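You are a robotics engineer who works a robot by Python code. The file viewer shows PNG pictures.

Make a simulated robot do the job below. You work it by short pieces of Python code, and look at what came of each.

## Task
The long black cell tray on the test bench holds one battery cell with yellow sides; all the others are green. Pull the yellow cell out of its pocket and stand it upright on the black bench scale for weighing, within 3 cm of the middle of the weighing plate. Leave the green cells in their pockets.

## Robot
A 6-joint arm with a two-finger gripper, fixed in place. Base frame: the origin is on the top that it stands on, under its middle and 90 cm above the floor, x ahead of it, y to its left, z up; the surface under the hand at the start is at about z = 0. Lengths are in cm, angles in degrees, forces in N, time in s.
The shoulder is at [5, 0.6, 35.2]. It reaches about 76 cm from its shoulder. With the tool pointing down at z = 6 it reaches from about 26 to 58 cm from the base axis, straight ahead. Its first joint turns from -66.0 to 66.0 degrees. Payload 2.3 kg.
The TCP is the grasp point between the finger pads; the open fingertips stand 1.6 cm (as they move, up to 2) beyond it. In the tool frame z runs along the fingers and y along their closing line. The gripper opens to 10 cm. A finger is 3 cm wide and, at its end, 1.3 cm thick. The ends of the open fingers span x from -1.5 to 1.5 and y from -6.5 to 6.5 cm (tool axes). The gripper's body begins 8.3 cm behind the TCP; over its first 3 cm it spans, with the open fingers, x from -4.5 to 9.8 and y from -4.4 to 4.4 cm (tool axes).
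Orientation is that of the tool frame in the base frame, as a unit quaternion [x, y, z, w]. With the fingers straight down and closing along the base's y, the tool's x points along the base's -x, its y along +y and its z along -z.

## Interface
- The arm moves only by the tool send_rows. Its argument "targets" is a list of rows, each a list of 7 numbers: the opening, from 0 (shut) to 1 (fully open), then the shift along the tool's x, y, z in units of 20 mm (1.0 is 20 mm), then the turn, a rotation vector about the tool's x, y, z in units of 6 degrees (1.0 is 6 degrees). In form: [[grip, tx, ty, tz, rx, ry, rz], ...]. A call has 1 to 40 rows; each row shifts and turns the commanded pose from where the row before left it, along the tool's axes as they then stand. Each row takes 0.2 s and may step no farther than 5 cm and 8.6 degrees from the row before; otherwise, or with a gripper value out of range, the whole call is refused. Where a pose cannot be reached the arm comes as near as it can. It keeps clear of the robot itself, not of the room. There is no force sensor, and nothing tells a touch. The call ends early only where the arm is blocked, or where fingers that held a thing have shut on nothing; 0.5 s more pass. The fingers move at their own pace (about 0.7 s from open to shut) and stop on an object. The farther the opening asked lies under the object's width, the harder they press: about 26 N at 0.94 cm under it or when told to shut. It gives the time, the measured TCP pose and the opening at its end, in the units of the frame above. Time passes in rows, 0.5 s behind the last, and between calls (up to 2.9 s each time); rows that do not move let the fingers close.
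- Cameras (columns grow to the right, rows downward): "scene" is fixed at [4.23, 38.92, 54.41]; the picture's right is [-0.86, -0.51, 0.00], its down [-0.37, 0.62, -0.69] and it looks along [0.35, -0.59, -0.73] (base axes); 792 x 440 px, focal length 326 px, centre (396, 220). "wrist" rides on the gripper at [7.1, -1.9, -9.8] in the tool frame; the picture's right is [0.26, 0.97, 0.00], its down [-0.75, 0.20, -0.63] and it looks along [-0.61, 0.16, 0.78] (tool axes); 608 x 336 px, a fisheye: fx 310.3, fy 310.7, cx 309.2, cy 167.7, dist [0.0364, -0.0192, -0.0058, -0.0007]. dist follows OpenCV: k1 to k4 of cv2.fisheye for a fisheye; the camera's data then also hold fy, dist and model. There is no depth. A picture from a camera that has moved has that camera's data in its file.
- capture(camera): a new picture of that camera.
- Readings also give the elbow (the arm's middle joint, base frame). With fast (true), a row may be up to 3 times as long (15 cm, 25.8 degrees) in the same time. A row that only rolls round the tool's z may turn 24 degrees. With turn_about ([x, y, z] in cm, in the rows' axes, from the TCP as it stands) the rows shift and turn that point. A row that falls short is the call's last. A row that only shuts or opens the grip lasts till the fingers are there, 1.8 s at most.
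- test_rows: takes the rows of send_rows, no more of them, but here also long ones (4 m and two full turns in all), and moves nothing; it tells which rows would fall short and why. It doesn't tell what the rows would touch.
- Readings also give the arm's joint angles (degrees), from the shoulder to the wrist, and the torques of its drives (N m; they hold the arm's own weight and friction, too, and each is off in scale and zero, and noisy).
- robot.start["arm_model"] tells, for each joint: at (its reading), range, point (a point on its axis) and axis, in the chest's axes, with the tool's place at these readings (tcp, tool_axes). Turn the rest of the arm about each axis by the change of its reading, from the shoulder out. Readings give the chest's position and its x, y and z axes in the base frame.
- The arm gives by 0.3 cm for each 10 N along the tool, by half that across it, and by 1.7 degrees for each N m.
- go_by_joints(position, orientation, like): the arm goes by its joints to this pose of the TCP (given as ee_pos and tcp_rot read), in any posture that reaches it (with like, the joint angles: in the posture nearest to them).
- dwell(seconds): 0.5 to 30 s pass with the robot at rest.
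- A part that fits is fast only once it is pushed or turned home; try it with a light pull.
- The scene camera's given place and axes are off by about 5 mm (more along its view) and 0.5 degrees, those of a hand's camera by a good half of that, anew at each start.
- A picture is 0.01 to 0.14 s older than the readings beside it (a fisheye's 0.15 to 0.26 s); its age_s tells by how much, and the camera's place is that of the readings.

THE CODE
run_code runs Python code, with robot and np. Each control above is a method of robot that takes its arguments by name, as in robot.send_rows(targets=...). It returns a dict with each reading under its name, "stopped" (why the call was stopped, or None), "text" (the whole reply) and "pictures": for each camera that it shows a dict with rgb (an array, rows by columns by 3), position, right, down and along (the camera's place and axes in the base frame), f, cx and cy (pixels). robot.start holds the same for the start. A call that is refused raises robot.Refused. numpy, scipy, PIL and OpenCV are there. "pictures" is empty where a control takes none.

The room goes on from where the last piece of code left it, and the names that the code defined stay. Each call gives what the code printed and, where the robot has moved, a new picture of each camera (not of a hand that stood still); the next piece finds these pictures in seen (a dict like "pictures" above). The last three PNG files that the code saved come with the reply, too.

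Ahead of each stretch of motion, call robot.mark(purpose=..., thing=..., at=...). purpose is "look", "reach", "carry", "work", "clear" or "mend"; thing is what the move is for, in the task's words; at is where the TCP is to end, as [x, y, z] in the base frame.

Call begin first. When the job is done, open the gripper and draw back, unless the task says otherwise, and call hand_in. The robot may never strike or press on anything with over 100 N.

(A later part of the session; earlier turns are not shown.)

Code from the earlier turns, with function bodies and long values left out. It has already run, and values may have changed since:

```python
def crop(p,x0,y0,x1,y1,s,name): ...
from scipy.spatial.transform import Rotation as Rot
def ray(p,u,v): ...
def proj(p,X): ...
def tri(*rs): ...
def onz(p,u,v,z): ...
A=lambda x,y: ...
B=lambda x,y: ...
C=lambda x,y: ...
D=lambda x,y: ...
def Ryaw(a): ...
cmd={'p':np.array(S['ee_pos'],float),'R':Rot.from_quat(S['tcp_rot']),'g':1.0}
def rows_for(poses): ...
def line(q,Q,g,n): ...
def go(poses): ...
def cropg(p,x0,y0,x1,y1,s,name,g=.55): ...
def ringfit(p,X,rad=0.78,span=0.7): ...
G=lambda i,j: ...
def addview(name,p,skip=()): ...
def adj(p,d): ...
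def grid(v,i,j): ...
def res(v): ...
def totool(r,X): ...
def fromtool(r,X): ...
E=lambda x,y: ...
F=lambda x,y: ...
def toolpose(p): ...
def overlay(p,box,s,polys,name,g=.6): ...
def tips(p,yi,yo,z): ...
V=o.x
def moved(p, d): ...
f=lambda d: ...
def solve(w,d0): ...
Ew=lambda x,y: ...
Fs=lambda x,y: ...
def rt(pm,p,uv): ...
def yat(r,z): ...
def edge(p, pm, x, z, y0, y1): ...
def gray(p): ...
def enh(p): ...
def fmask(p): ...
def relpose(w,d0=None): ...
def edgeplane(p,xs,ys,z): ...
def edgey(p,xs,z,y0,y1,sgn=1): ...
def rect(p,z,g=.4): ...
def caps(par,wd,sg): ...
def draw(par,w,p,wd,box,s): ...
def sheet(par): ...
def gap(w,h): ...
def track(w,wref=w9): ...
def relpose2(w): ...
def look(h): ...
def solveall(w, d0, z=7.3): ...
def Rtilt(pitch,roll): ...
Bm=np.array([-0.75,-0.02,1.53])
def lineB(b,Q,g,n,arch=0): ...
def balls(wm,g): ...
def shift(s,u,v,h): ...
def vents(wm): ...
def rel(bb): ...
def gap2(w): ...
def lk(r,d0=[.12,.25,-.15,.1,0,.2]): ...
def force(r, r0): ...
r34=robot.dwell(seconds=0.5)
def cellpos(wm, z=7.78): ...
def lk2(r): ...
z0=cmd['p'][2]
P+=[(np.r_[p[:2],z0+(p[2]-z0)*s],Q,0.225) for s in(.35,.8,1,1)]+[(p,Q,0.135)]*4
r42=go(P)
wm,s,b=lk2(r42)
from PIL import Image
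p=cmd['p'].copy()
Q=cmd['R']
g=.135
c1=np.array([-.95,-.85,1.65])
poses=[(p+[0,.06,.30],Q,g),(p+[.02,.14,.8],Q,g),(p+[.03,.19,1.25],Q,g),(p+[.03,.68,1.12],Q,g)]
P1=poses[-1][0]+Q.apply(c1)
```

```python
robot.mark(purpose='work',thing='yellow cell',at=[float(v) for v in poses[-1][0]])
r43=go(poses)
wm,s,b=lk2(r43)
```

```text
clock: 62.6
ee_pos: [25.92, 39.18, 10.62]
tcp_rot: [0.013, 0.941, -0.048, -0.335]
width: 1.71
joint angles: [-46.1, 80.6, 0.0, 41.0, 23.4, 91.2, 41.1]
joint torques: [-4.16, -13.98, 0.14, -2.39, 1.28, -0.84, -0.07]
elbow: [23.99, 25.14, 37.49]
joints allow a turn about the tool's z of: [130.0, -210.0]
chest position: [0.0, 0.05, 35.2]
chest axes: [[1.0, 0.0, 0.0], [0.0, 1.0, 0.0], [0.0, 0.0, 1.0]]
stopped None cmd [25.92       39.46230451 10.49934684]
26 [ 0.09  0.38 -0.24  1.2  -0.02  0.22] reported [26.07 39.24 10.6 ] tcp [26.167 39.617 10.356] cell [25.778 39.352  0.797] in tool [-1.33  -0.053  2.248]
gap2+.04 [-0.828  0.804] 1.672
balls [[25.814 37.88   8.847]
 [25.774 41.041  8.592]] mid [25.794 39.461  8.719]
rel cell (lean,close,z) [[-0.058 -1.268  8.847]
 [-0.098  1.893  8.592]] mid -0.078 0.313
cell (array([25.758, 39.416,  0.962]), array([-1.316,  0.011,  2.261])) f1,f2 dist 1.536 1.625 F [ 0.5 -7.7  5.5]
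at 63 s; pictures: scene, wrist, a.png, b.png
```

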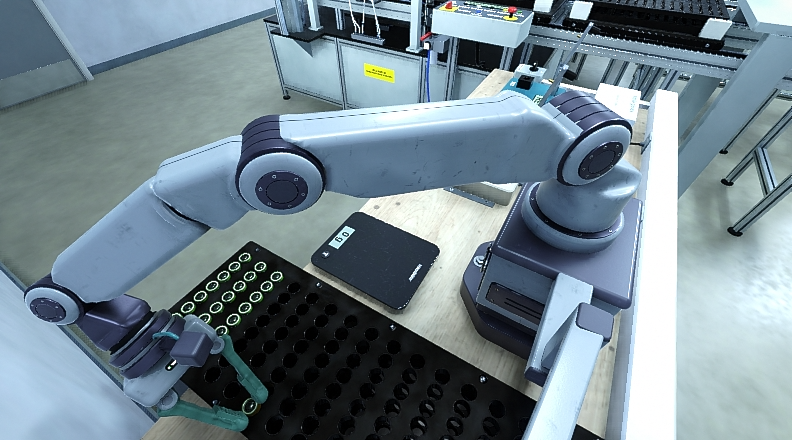

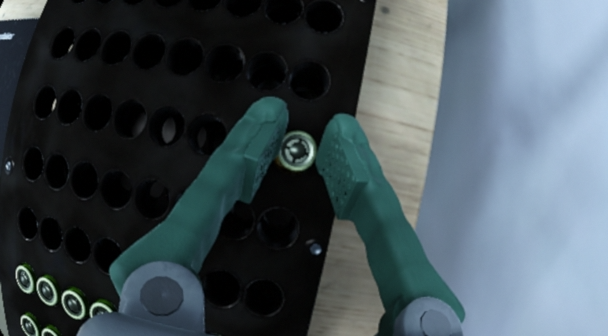

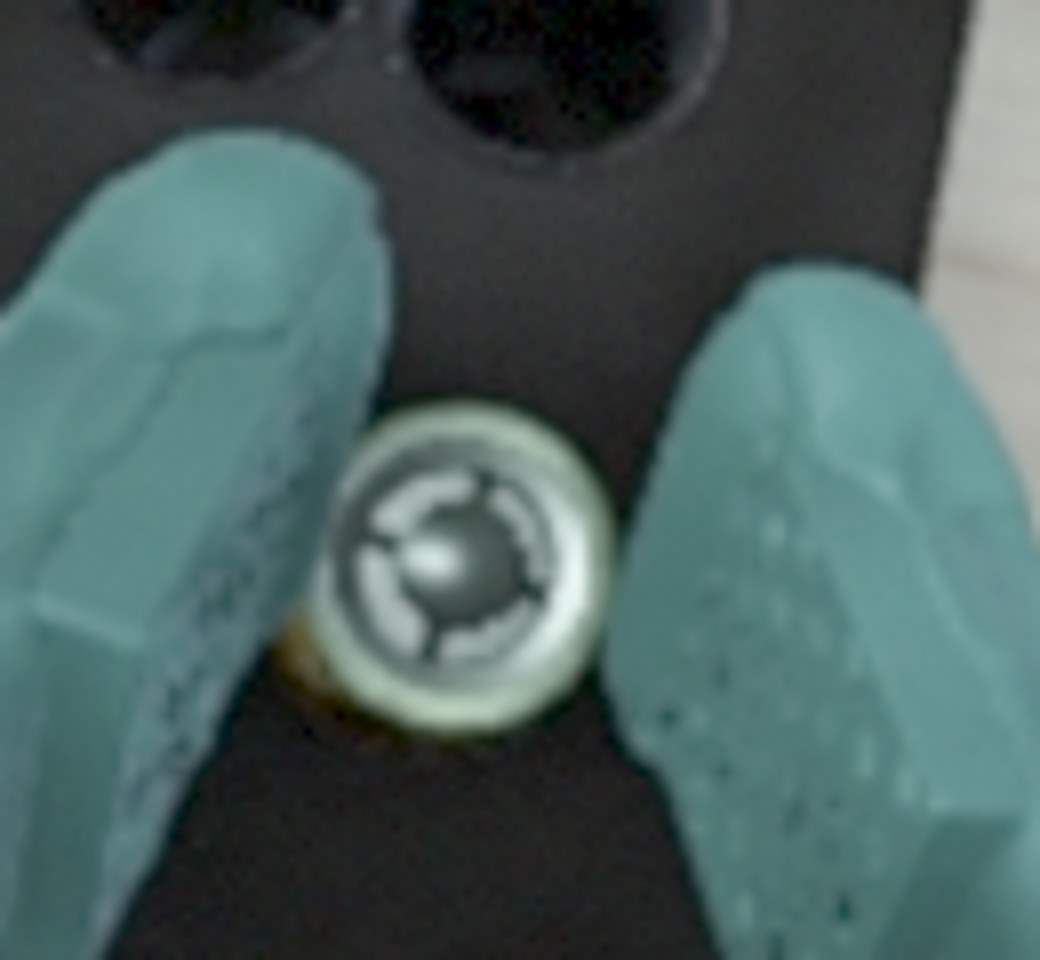

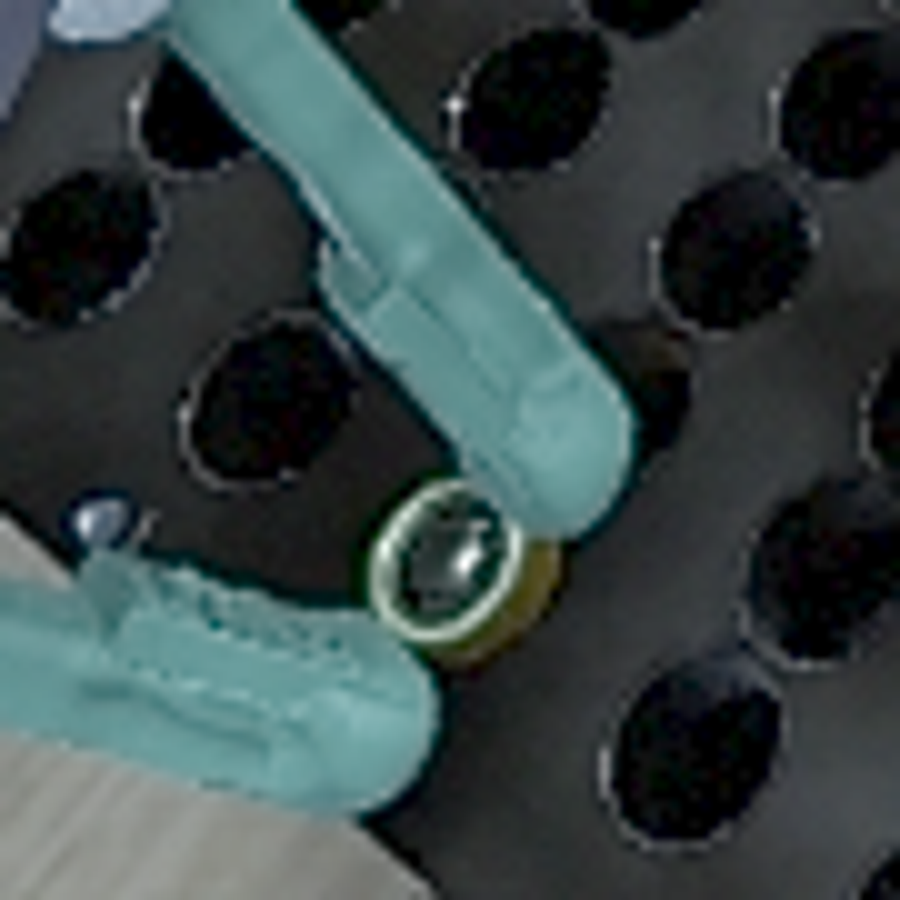

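```python
wm43,s43,b43=wm,s,b
wm,s,b=lk2(r43)
```

```text
26 [ 0.09  0.38 -0.24  1.2  -0.01  0.22] reported [26.07 39.24 10.6 ] tcp [26.168 39.619 10.358] cell [25.776 39.353  0.798] in tool [-1.33  -0.053  2.252]
gap2+.04 [-0.828  0.802] 1.67
balls [[25.815 37.882  8.849]
 [25.775 41.042  8.595]] mid [25.795 39.462  8.722]
rel cell (lean,close,z) [[-0.057 -1.266  8.849]
 [-0.097  1.894  8.595]] mid -0.077 0.314
cell (array([25.759, 39.416,  0.961]), array([-1.318,  0.011,  2.263])) f1,f2 dist 1.534 1.626 F [ 0.5 -7.7  5.5]
at 63 s; pictures: a.png, b.png
```

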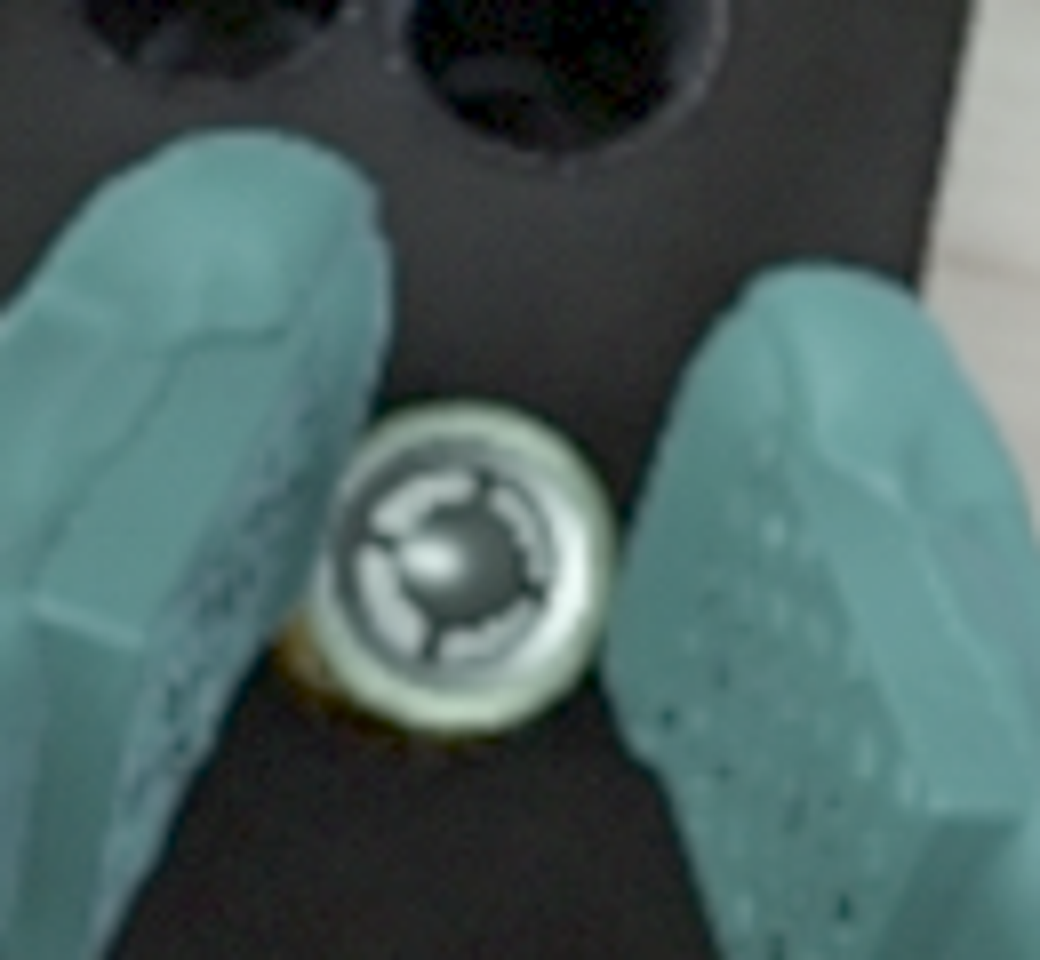

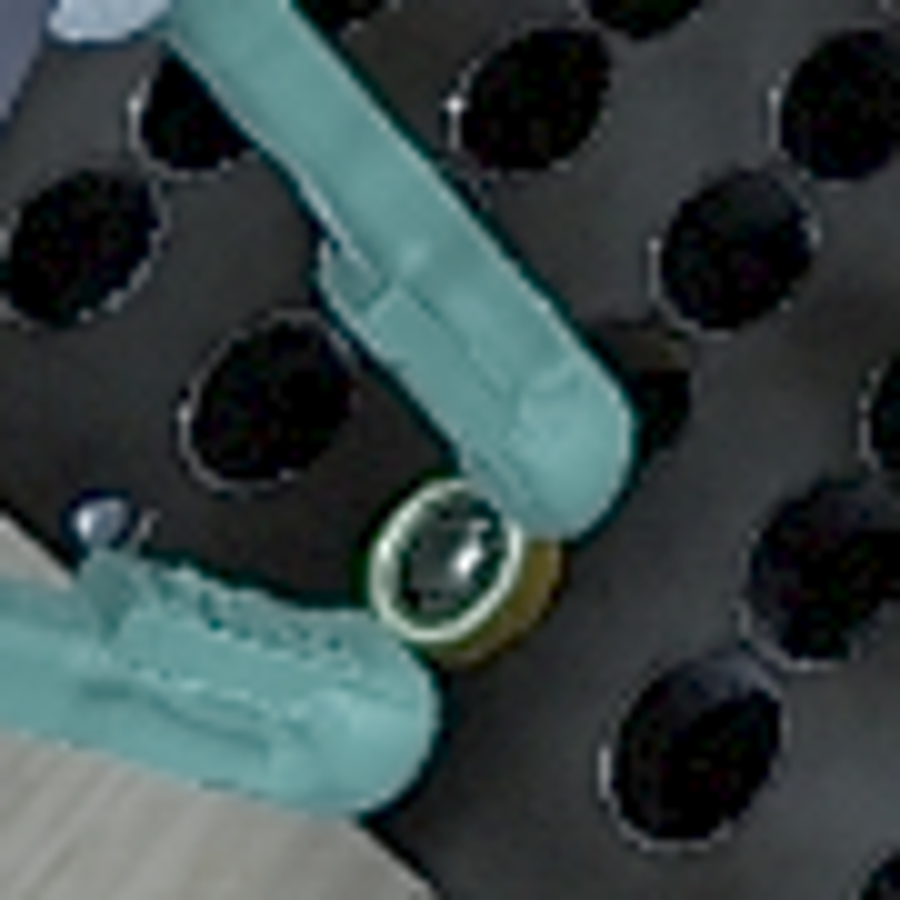

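```python
def celltop(wm,s,X0):
    wa=adj(wm,V[12:]);sa=adj(s,V[6:12]);X=np.array(X0,float)
    for it in range(3):
        a=ringfit(wa,X,rad=.78,span=.3);c=ringfit(sa,X,rad=.78,span=.4)
        A=np.zeros((3,3));bb=np.zeros(3);rs=[]
        for cam,o in((wa,a),(sa,c)):
            P=np.array(cam['position']);d=np.r_[o[1][:2],X[2]]-P;d/=np.linalg.norm(d);M=np.eye(3)-np.outer(d,d);w=1 if cam is sa else 9;A+=M*w;bb+=M@P*w;rs.append((P,d))
        X=np.linalg.solve(A,bb)
    t,Rt=toolpose(wm);e=cellpos(wm,X[2])
    print('top',X.round(3),'miss',[round(np.linalg.norm(np.cross(X-o,d)),3) for o,d in rs],'radii',a[1][2].round(3),c[1][2].round(3),'tool',(Rt.T@(X-t)).round(3),'edge',e);return X
print(r42['pictures'].keys())
if 'wrist' in r42['pictures']:
    w42=solveall(r42['pictures']['wrist'],[.12,.25,-.15,.1,0,.2]);balls(w42,1.67);celltop(w42,r42['pictures']['scene'],[25.81,39.12,7.78])
X=celltop(wm,s,[25.81,39.4,8.38]);X=celltop(wm43,s43,[25.81,39.4,8.38])
w43=solveall(r43['pictures']['wrist'],[.12,.25,-.15,.1,0,.2]);balls(w43,1.67);print(gap2(w43));celltop(w43,r43['pictures']['scene'],[25.81,39.4,8.38])
```

```text
dict_keys([])
top [25.82  39.341  8.423] miss [np.float64(0.005), np.float64(0.046)] radii 0.765 0.831 tool [-0.963 -0.117  1.733] edge (array([25.804, 39.396,  0.921]), array([-0.948, -0.062,  1.74 ]))
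top [25.818 39.34   8.425] miss [np.float64(0.005), np.float64(0.047)] radii 0.765 0.831 tool [-0.959 -0.117  1.73 ] edge (array([25.803, 39.394,  0.921]), array([-0.945, -0.063,  1.736]))
Traceback (most recent call last):
  File "code67", line 15, in <module>
    w43=solveall(r43['pictures']['wrist'],[.12,.25,-.15,.1,0,.2]);balls(w43,1.67);print(gap2(w43));celltop(w43,r43['pictures']['scene'],[25.81,39.4,8.38])
                 ~~~~~~~~~~~~~~~^^^^^^^^^
KeyError: 'wrist'
at 63 s; pictures: none, as the robot has not moved
```

```python
def lk3(r,z=8.4):
    wm,s,b=lk(r,d0=[.1,.4,-.15,0,0,.2]);X=celltop(wm,s,[25.85,b.mean(0)[1],z]);print('balls above top',(b[:,2]-X[2]).round(3),'F',force(r,r34),'defl',(np.array(r['ee_pos'])-cmd['p']).round(2),np.degrees((Rot.from_quat(r['tcp_rot'])*cmd['R'].inv()).as_rotvec()).round(2));return wm,s,b,X
p=cmd['p'].copy();Q=cmd['R']
poses=[(p+[0,-.45,-.02],Q,.135),(p+[0,-.92,-.11],Q,.135)]
robot.mark(purpose='work',thing='yellow cell',at=[float(v) for v in poses[-1][0]])
r44=go(poses)
wm,s,b,X=lk3(r44,8.3)
```

```text
clock: 63.3
ee_pos: [25.78, 38.77, 10.37]
tcp_rot: [0.012, 0.942, -0.04, -0.333]
width: 1.63
joint angles: [-45.7, 79.0, 0.0, 45.1, 23.7, 88.3, 39.5]
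joint torques: [0.25, -12.12, 0.12, 0.09, -0.58, 2.8, 0.0]
elbow: [24.38, 24.69, 38.21]
joints allow a turn about the tool's z of: [130.0, -210.0]
chest position: [0.0, 0.05, 35.2]
chest axes: [[1.0, 0.0, 0.0], [0.0, 1.0, 0.0], [0.0, 0.0, 1.0]]
stopped None cmd [25.92       38.54230451 10.38934684]
24 [ 0.13  0.48 -0.15 -0.14  0.24  0.39] reported [26.02 39.   10.4 ] tcp [26.15  39.478 10.248] cell [25.828 39.219  0.767] in tool [-1.308 -0.041  2.126]
gap2+.04 [-0.804  0.781] 1.625
balls [[25.801 37.755  8.75 ]
 [25.768 40.868  8.478]] mid [25.785 39.311  8.614]
rel cell (lean,close,z) [[-0.071 -1.393  8.75 ]
 [-0.104  1.72   8.478]] mid -0.087 0.163
top [25.845 39.203  8.088] miss [np.float64(0.009), np.float64(0.082)] radii 0.752 0.809 tool [-1.133 -0.083  1.883] edge (array([25.783, 39.241,  0.932]), array([-1.082, -0.044,  1.92 ]))
balls above top [0.663 0.391] F [ 1.5  8.1 -4.8] defl [-0.14  0.23 -0.02] [ 0.62 -0.05  0.24]
at 63 s; pictures: scene, wrist, a.png, b.png
```

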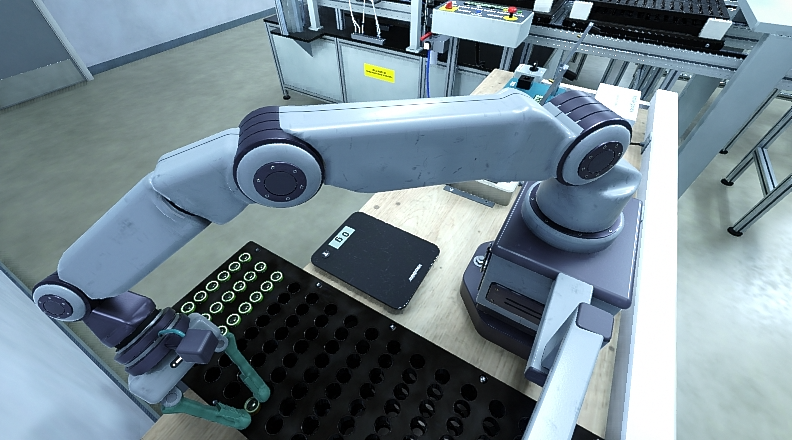

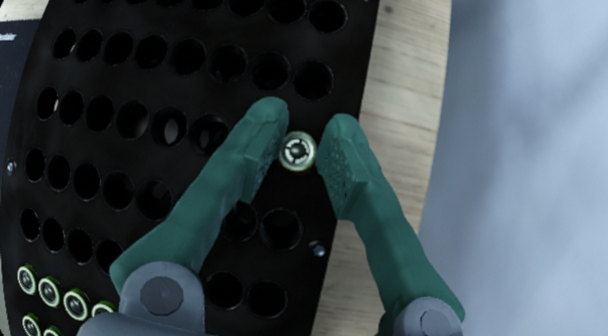

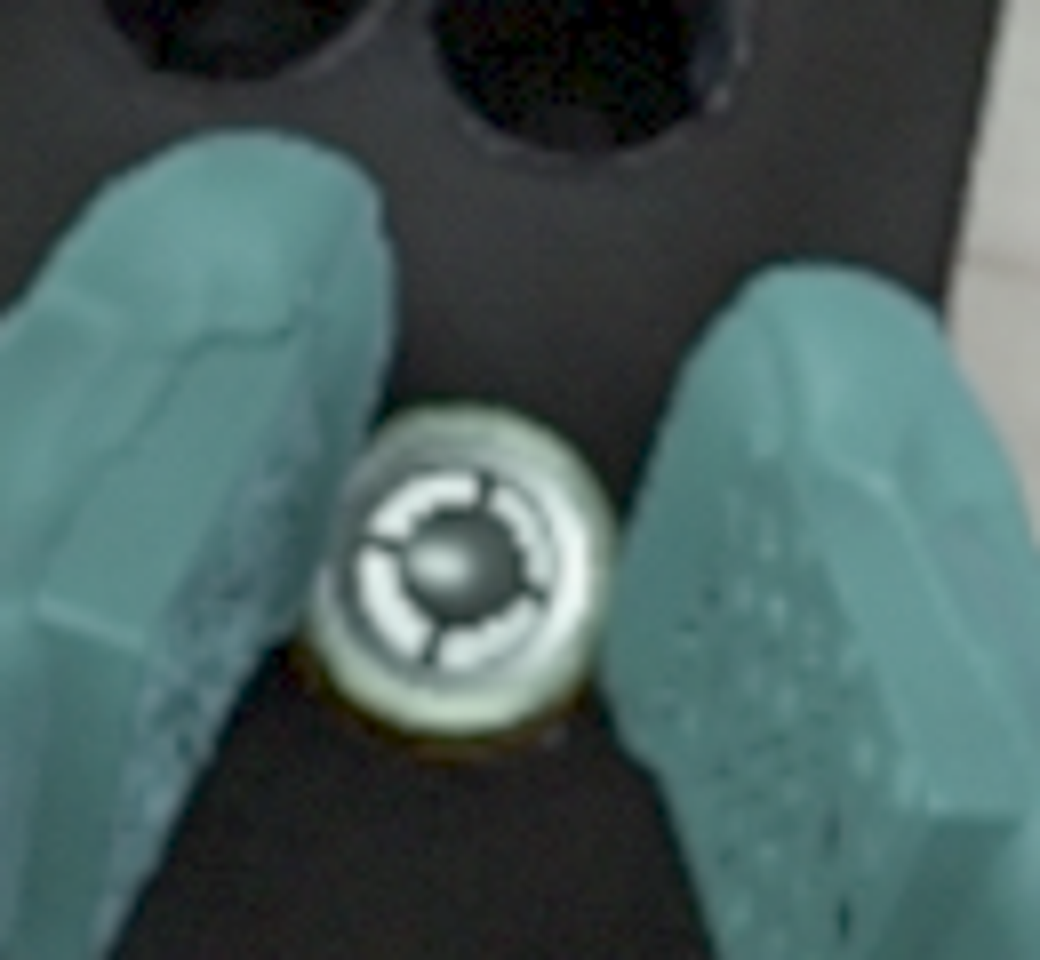

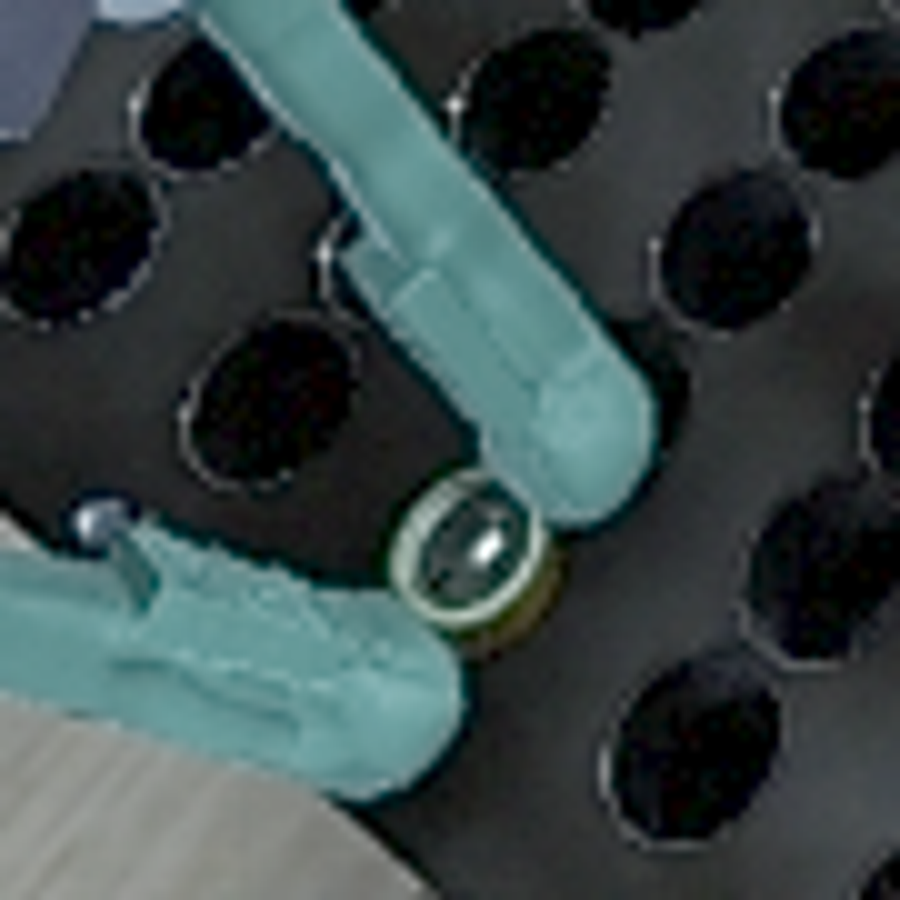

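```python
wm,s,b,X=lk3(r44,8.2);print(wm.get('age_s'),s.get('age_s'))
for z in(8.1,8.15,8.2,8.25):print(z,cellpos(wm,z))
```

```text
26 [ 0.12  0.48 -0.16 -0.19  0.14  0.46] reported [26.02 39.   10.4 ] tcp [26.137 39.483 10.239] cell [25.82  39.221  0.768] in tool [-1.303 -0.041  2.119]
gap2+.04 [-0.804  0.781] 1.625
balls [[25.793 37.758  8.743]
 [25.756 40.871  8.468]] mid [25.774 39.314  8.605]
rel cell (lean,close,z) [[-0.079 -1.39   8.743]
 [-0.116  1.723  8.468]] mid -0.098 0.166
top [25.838 39.205  8.103] miss [np.float64(0.009), np.float64(0.085)] radii 0.751 0.809 tool [-1.12  -0.085  1.863] edge (array([25.775, 39.243,  0.931]), array([-1.068, -0.047,  1.9  ]))
balls above top [0.64  0.365] F [ 1.5  8.1 -4.8] defl [-0.14  0.23 -0.02] [ 0.62 -0.05  0.24]
0.23 0.093
8.1 (array([25.775, 39.243,  0.93 ]), array([-1.07 , -0.047,  1.902]))
8.15 (array([25.777, 39.242,  0.927]), array([-1.041, -0.052,  1.862]))
8.2 (array([25.78 , 39.24 ,  0.924]), array([-1.012, -0.059,  1.822]))
8.25 (array([25.784, 39.24 ,  0.921]), array([-0.983, -0.063,  1.781]))
at 63 s; pictures: a.png, b.png
```

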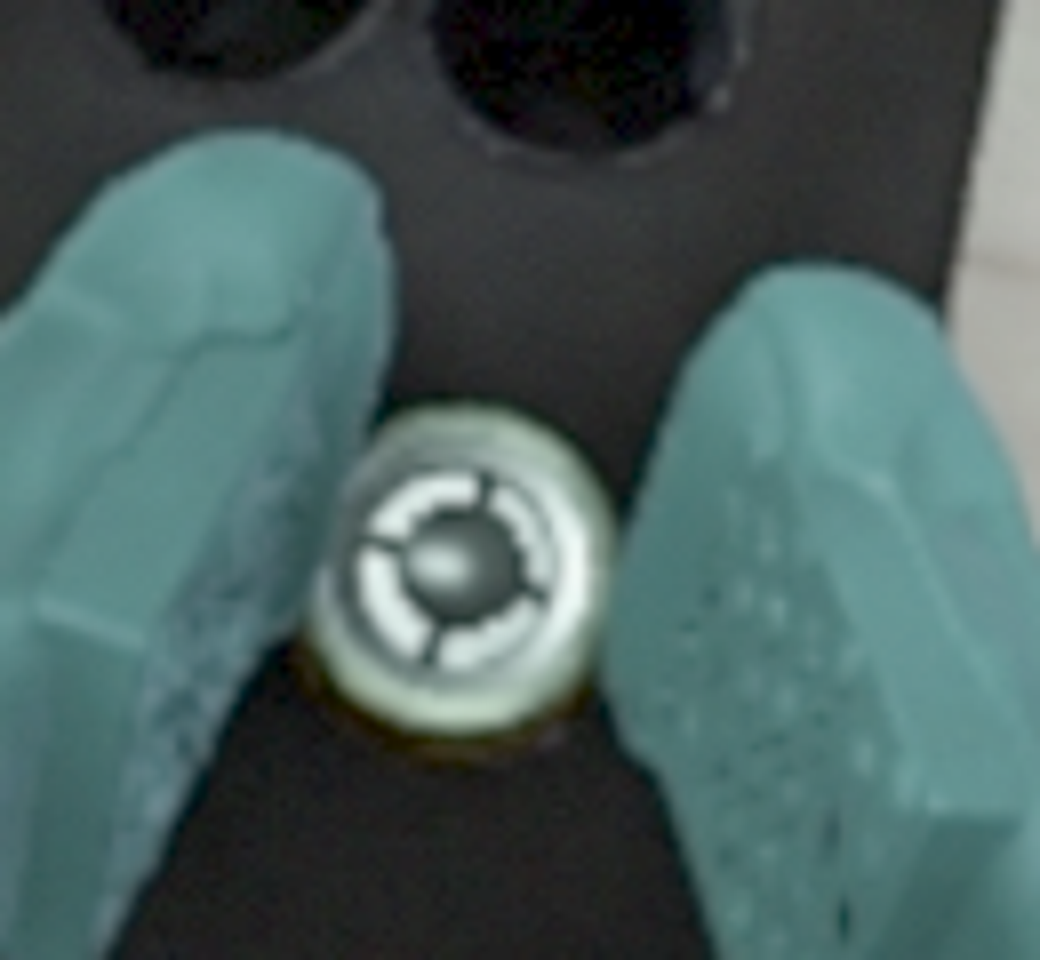

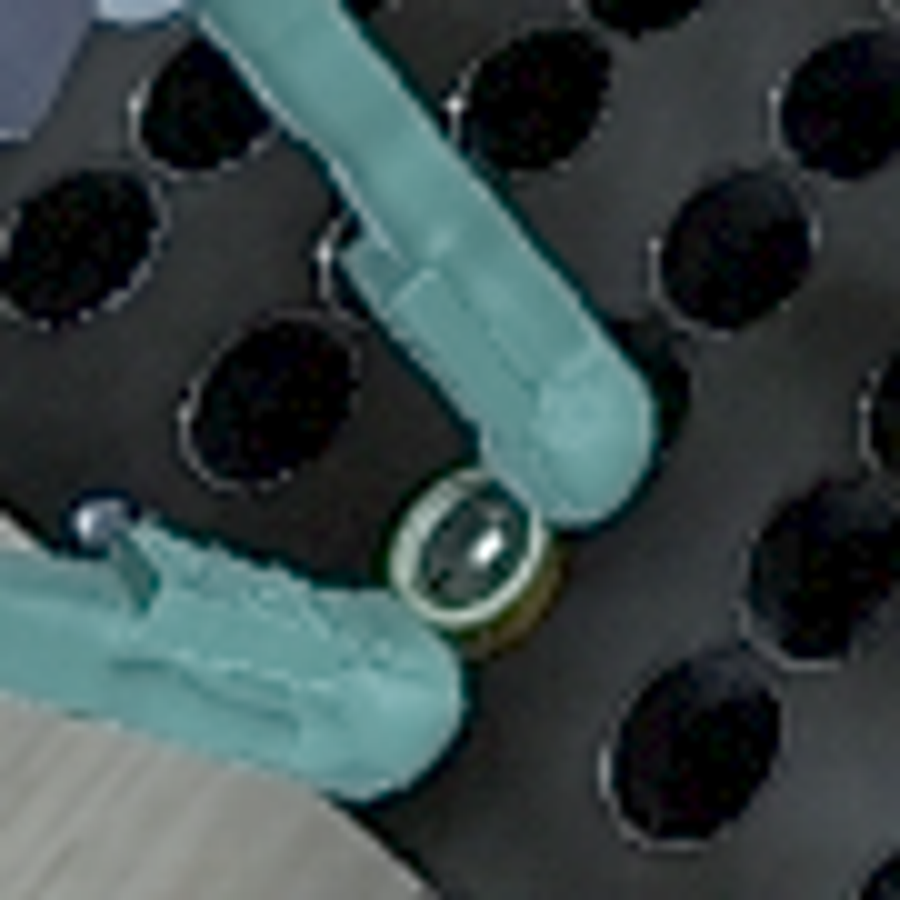

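```python
p=cmd['p'].copy();Q=cmd['R'];c2=np.array([-1.0,.95,1.72]);g=.182
poses=[(p+[0,-.07,0],Q,g)]
P2=p+[0,-.11,0]+Q.apply(c2)
for ro,dz in((-4.4,0),(-.5,-.01),(4,-.02),(7.4,-.03),(7.6,-.03)):
    Qi=Rtilt(39,ro);poses.append((P2+[0,0,dz]-Qi.apply(c2),Qi,g))
print(robot.test_rows(targets=rows_for(poses))['text'])
robot.mark(purpose='work',thing='yellow cell',at=[float(v) for v in poses[-1][0]])
r45=go(poses)
wm,s,b,X=lk3(r45,8.2)
```

```text
every row is in reach
clock: 64.7
ee_pos: [25.95, 38.22, 10.15]
tcp_rot: [-0.027, 0.941, 0.066, -0.332]
width: 2.03
joint angles: [-42.5, 72.4, 0.0, 62.0, 31.4, 75.0, 22.8]
joint torques: [0.76, -11.34, 0.12, 0.32, -0.8, 1.86, 0.07]
elbow: [25.38, 23.21, 41.63]
joints allow a turn about the tool's z of: [150.0, -190.0]
chest position: [0.0, 0.05, 35.2]
chest axes: [[1.0, 0.0, 0.0], [0.0, 1.0, 0.0], [0.0, 0.0, 1.0]]
stopped None cmd [25.92       37.99139802 10.13575525]
21 [ 0.19  0.42 -0.04 -1.07  0.27 -0.09] reported [25.99 38.29 10.08] tcp [26.179 38.711 10.039] cell [25.747 39.151  0.813] in tool [-1.113  0.159  2.048]
gap2+.04 [-1.031  0.992] 2.063
balls [[25.797 37.129  8.162]
 [25.781 40.664  8.604]] mid [25.789 38.897  8.383]
rel cell (lean,close,z) [[-0.075 -2.019  8.162]
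 [-0.091  1.516  8.604]] mid -0.083 -0.251
top [25.773 39.069  8.128] miss [np.float64(0.005), np.float64(0.042)] radii 0.794 0.824 tool [-0.912  0.119  1.76 ] edge (array([25.772, 39.131,  0.931]), array([-0.916,  0.181,  1.767]))
balls above top [0.034 0.476] F [ 0.1  7.2 -1.7] defl [0.03 0.23 0.01] [ 0.57 -0.16  0.38]
at 65 s; pictures: scene, wrist, a.png, b.png
```

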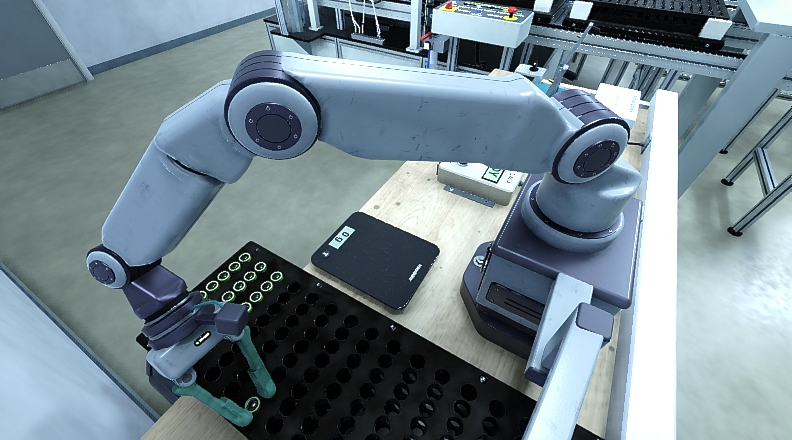

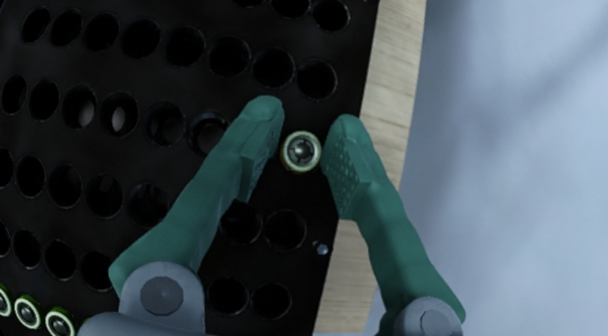

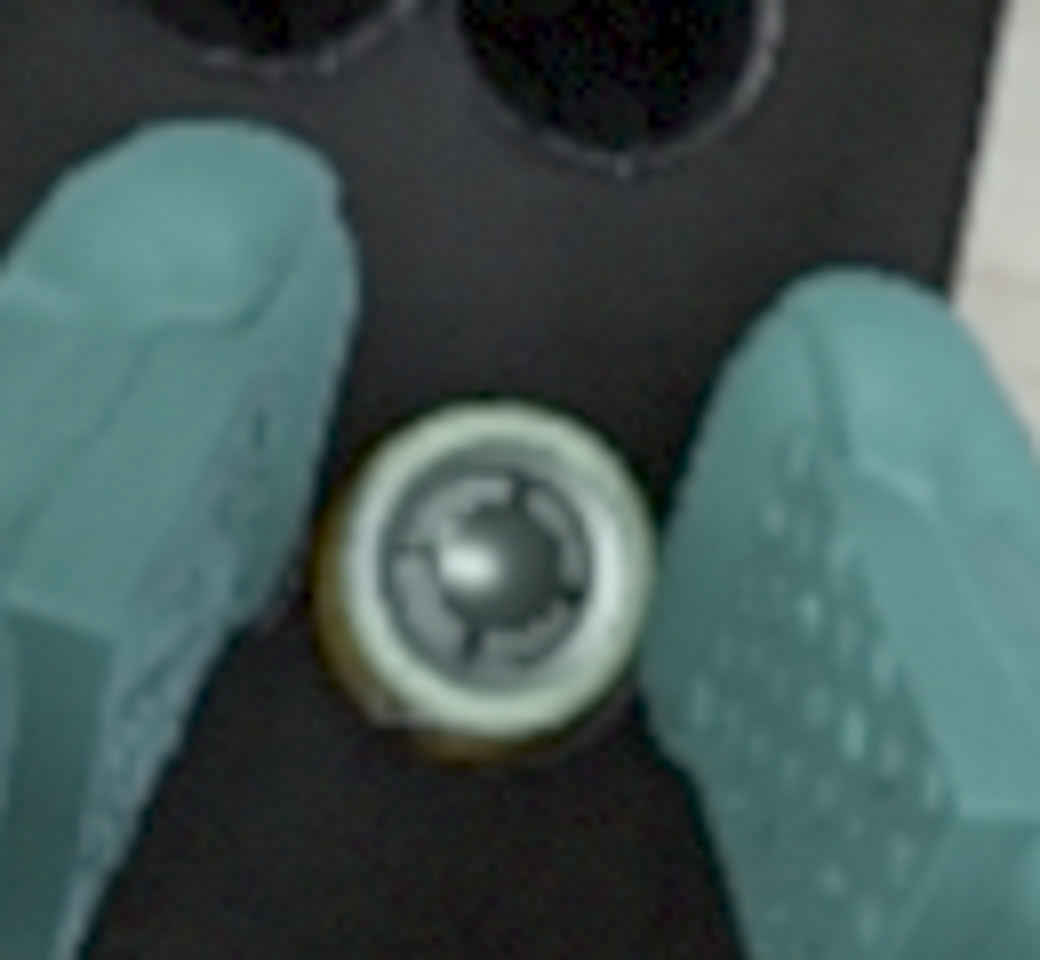

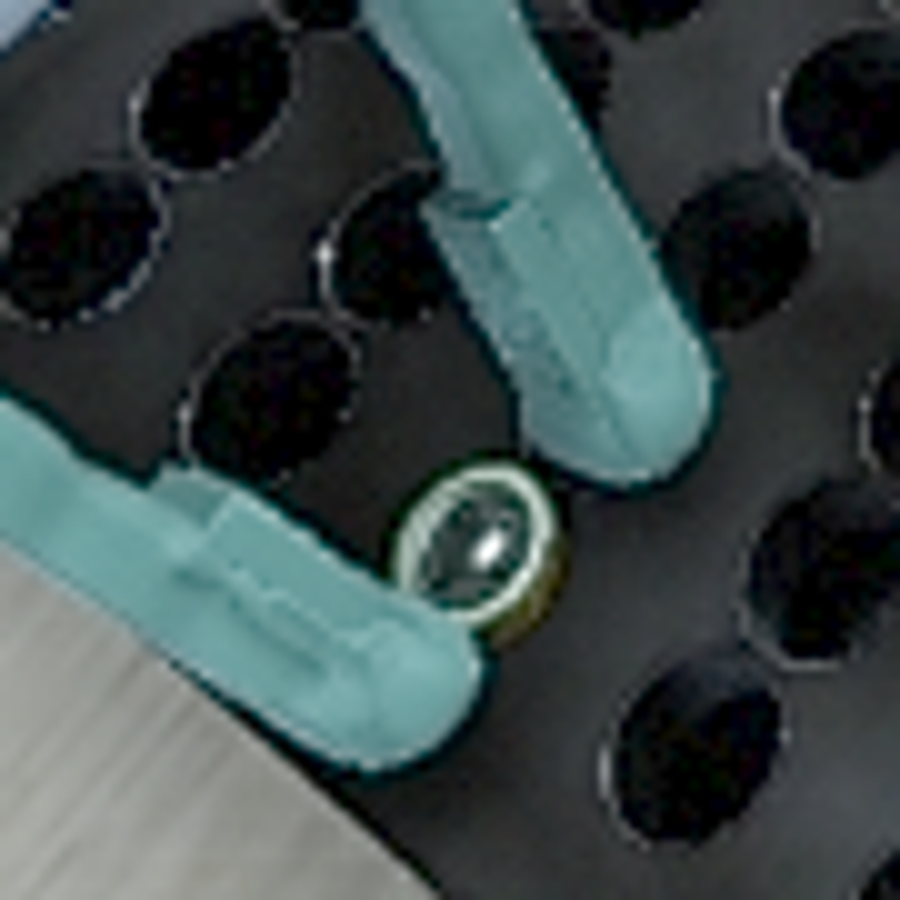

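```python
p=cmd['p'].copy();Q=cmd['R']
poses=[(p+[.02,.06,0],Q,.095),(p+[.03,.12,0],Q,.095)]
robot.mark(purpose='work',thing='yellow cell',at=[float(v) for v in poses[-1][0]])
r46=go(poses)
wm,s,b,X=lk3(r46,8.2)
```

```text
clock: 65.8
ee_pos: [25.88, 38.35, 10.09]
tcp_rot: [-0.024, 0.94, 0.065, -0.335]
width: 1.76
joint angles: [-42.4, 72.7, 0.0, 61.6, 31.6, 75.3, 23.2]
joint torques: [-1.01, -12.54, 0.13, -0.67, -0.06, 1.32, 0.03]
elbow: [25.32, 23.16, 41.71]
joints allow a turn about the tool's z of: [150.0, -190.0]
chest position: [0.0, 0.05, 35.2]
chest axes: [[1.0, 0.0, 0.0], [0.0, 1.0, 0.0], [0.0, 0.0, 1.0]]
stopped None cmd [25.95       38.11139802 10.13575525]
23 [ 0.15  0.33 -0.23 -0.04  0.3   0.45] reported [26.02 38.55 10.18] tcp [26.173 38.886  9.954] cell [25.772 39.166  0.804] in tool [-1.08  -0.022  1.942]
gap2+.04 [-0.823  0.797] 1.659
balls [[25.805 37.528  8.105]
 [25.782 40.656  8.546]] mid [25.794 39.092  8.325]
rel cell (lean,close,z) [[-0.067 -1.62   8.105]
 [-0.09   1.508  8.546]] mid -0.078 -0.056
top [25.798 39.051  8.189] miss [np.float64(0.011), np.float64(0.103)] radii 0.781 0.826 tool [-0.835 -0.08   1.605] edge (array([25.796, 39.11 ,  0.921]), array([-0.839, -0.022,  1.612]))
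balls above top [-0.084  0.356] F [ 0.7  2.6 -0.5] defl [-0.07  0.24 -0.05] [0.34 0.22 0.12]
at 66 s; pictures: scene, wrist, a.png, b.png
```

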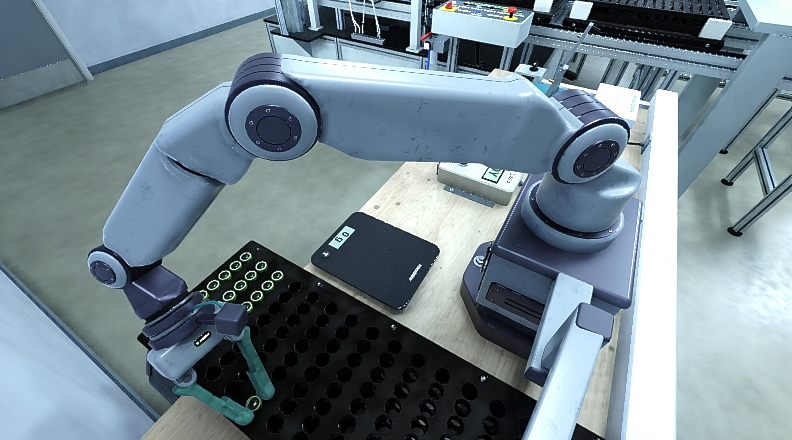

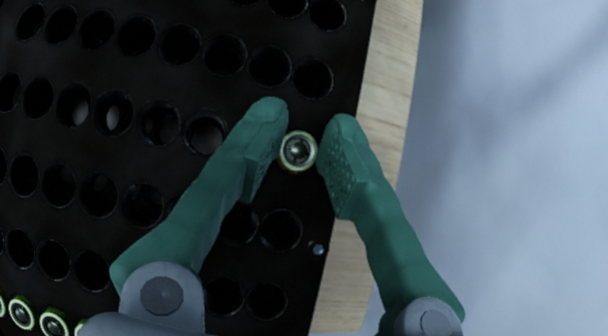

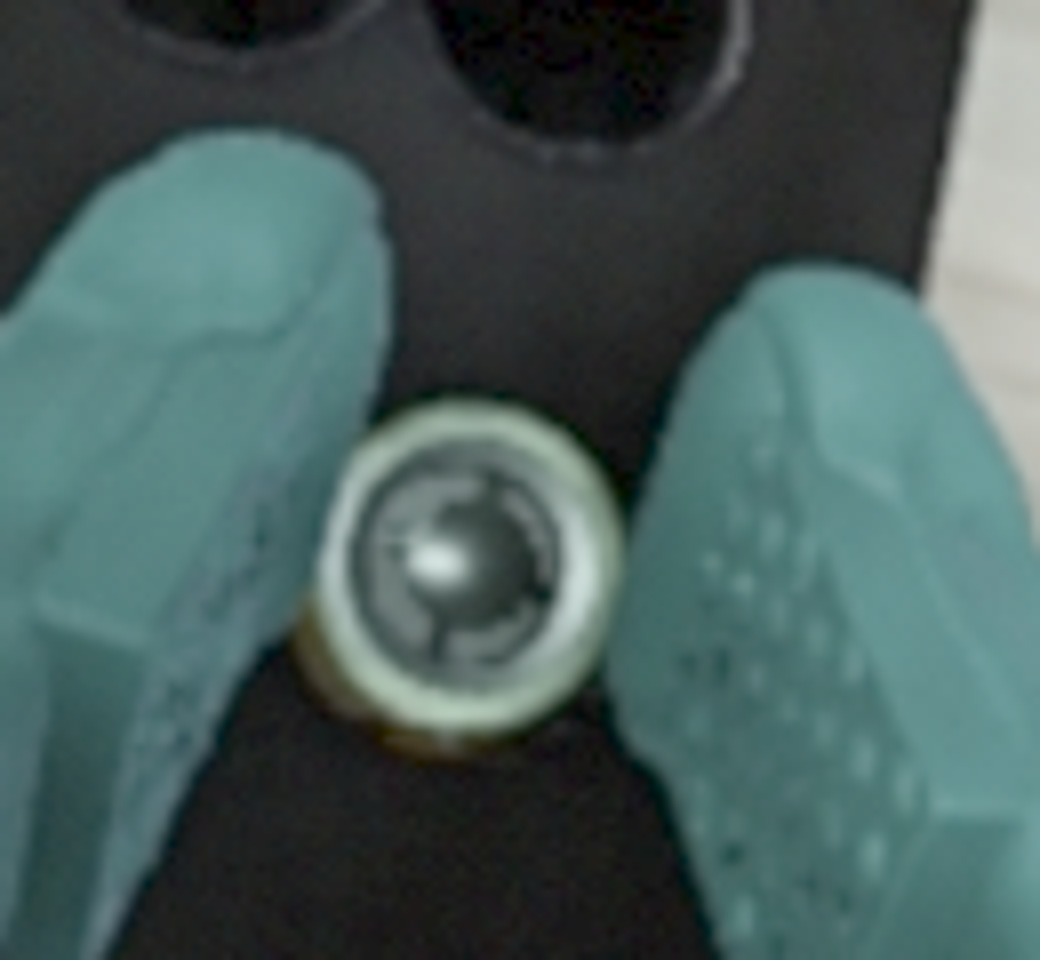

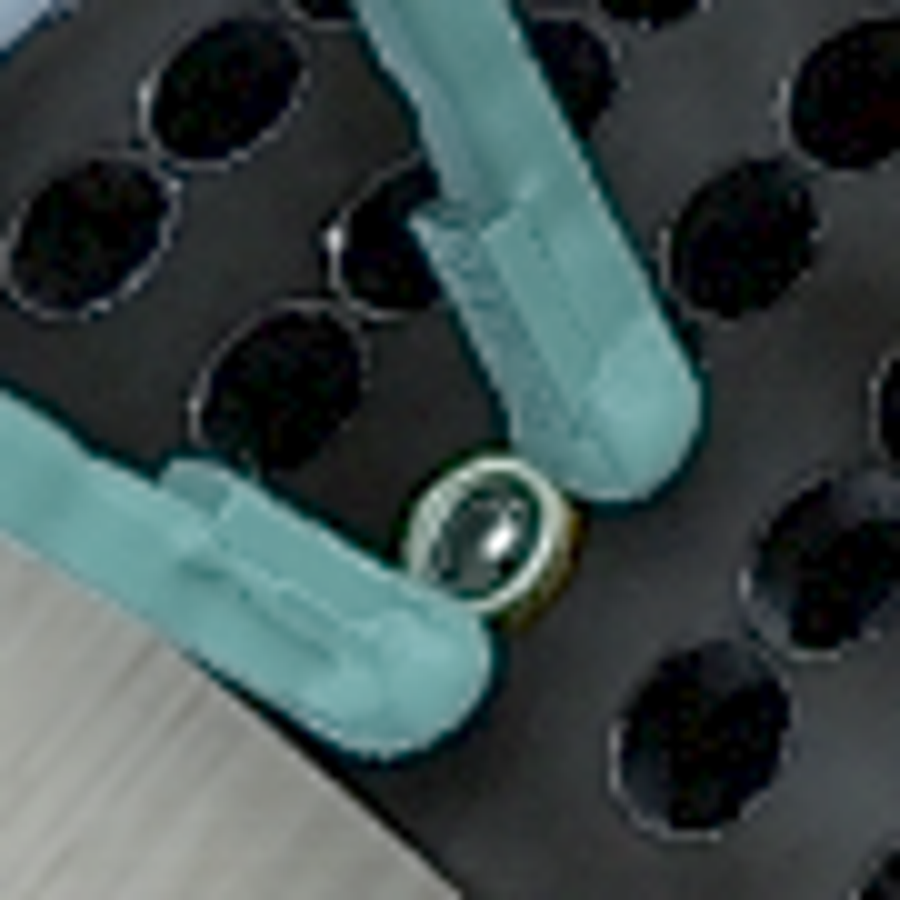

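```python
p=cmd['p'].copy();Q=cmd['R'];g=.095
poses=[(p+o,Q,g) for o in([.05,.23,.03],[.06,.27,.5],[.06,.27,1.6],[.06,.27,2.9])]
pt=p+[.06,.27,3.6];piv=pt+Q.apply(Bm)+[0,0,-5.6]
for a,dy in((-1,0),(-4,0),(-5.3,.12),(-5.3,.12)):
    Rx=Rot.from_euler('x',a,degrees=True);poses.append((piv+Rx.apply(pt-piv)+[0,dy,0],Rx*Q,g))
print(robot.test_rows(targets=rows_for(poses))['text'])
robot.mark(purpose='work',thing='yellow cell',at=[float(v) for v in poses[-1][0]])
r47=go(poses)
def lk4(r,z):
    w=robot.capture(camera='wrist')['pictures']['wrist'];s=robot.capture(camera='scene')['pictures']['scene']
    cropg(w,240,80,370,220,7,'a.png');cropg(s,185,350,285,440,10,'b.png')
    wm=solveall(w,[.12,.62,-.15,0,0,.2]);g=gap2(wm);print('gap',round(g[1]+.04,3));b=balls(wm,g[1]+.04 if abs(g[1]-r['width'])<.25 else r['width'])
    s2=dict(s);s2['position']=np.array(s['position'])+[0,.22,0]
    X=celltop(wm,s2,[b.mean(0)[0],b.mean(0)[1],z]);print('balls above top',(b[:,2]-X[2]).round(3),'F',force(r,r34),'tcp-cmd',(toolpose(wm)[0]-cmd['p']).round(3));return wm,s,b,X
wm,s,b,X=lk4(r47,11.7)
```

```text
every row is in reach
clock: 67.6
ee_pos: [26.06, 39.07, 13.7]
tcp_rot: [-0.012, 0.941, 0.017, -0.336]
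width: 1.65
joint angles: [-44.2, 71.3, 0.0, 54.6, 27.6, 84.3, 32.5]
joint torques: [-2.04, -14.14, 0.16, -1.87, 0.62, 0.28, 0.04]
elbow: [24.47, 23.6, 42.36]
joints allow a turn about the tool's z of: [140.0, -200.0]
chest position: [0.0, 0.05, 35.2]
chest axes: [[1.0, 0.0, 0.0], [0.0, 1.0, 0.0], [0.0, 0.0, 1.0]]
stopped None cmd [26.01       39.17185402 13.72322414]
29 [ 0.07  0.4  -0.19  0.77 -0.33  0.4 ] reported [26.16 39.21 13.75] tcp [26.236 39.612 13.556] cell [25.476 39.366  0.68 ] in tool [-3.022 -0.549  4.95 ]
gap 1.586
balls [[25.898 38.135 11.833]
 [25.848 41.217 12.001]] mid [25.873 39.676 11.917]
top [25.865 39.727 11.607] miss [np.float64(0.011), np.float64(0.096)] radii 0.818 0.842 tool [-0.941  0.014  1.75 ] edge (array([25.866, 39.709,  0.925]), array([-0.941, -0.004,  1.748]))
balls above top [0.226 0.394] F [-0.6 -2.5  1.3] tcp-cmd [ 0.226  0.441 -0.168]
at 68 s; pictures: scene, wrist, a.png, b.png
```

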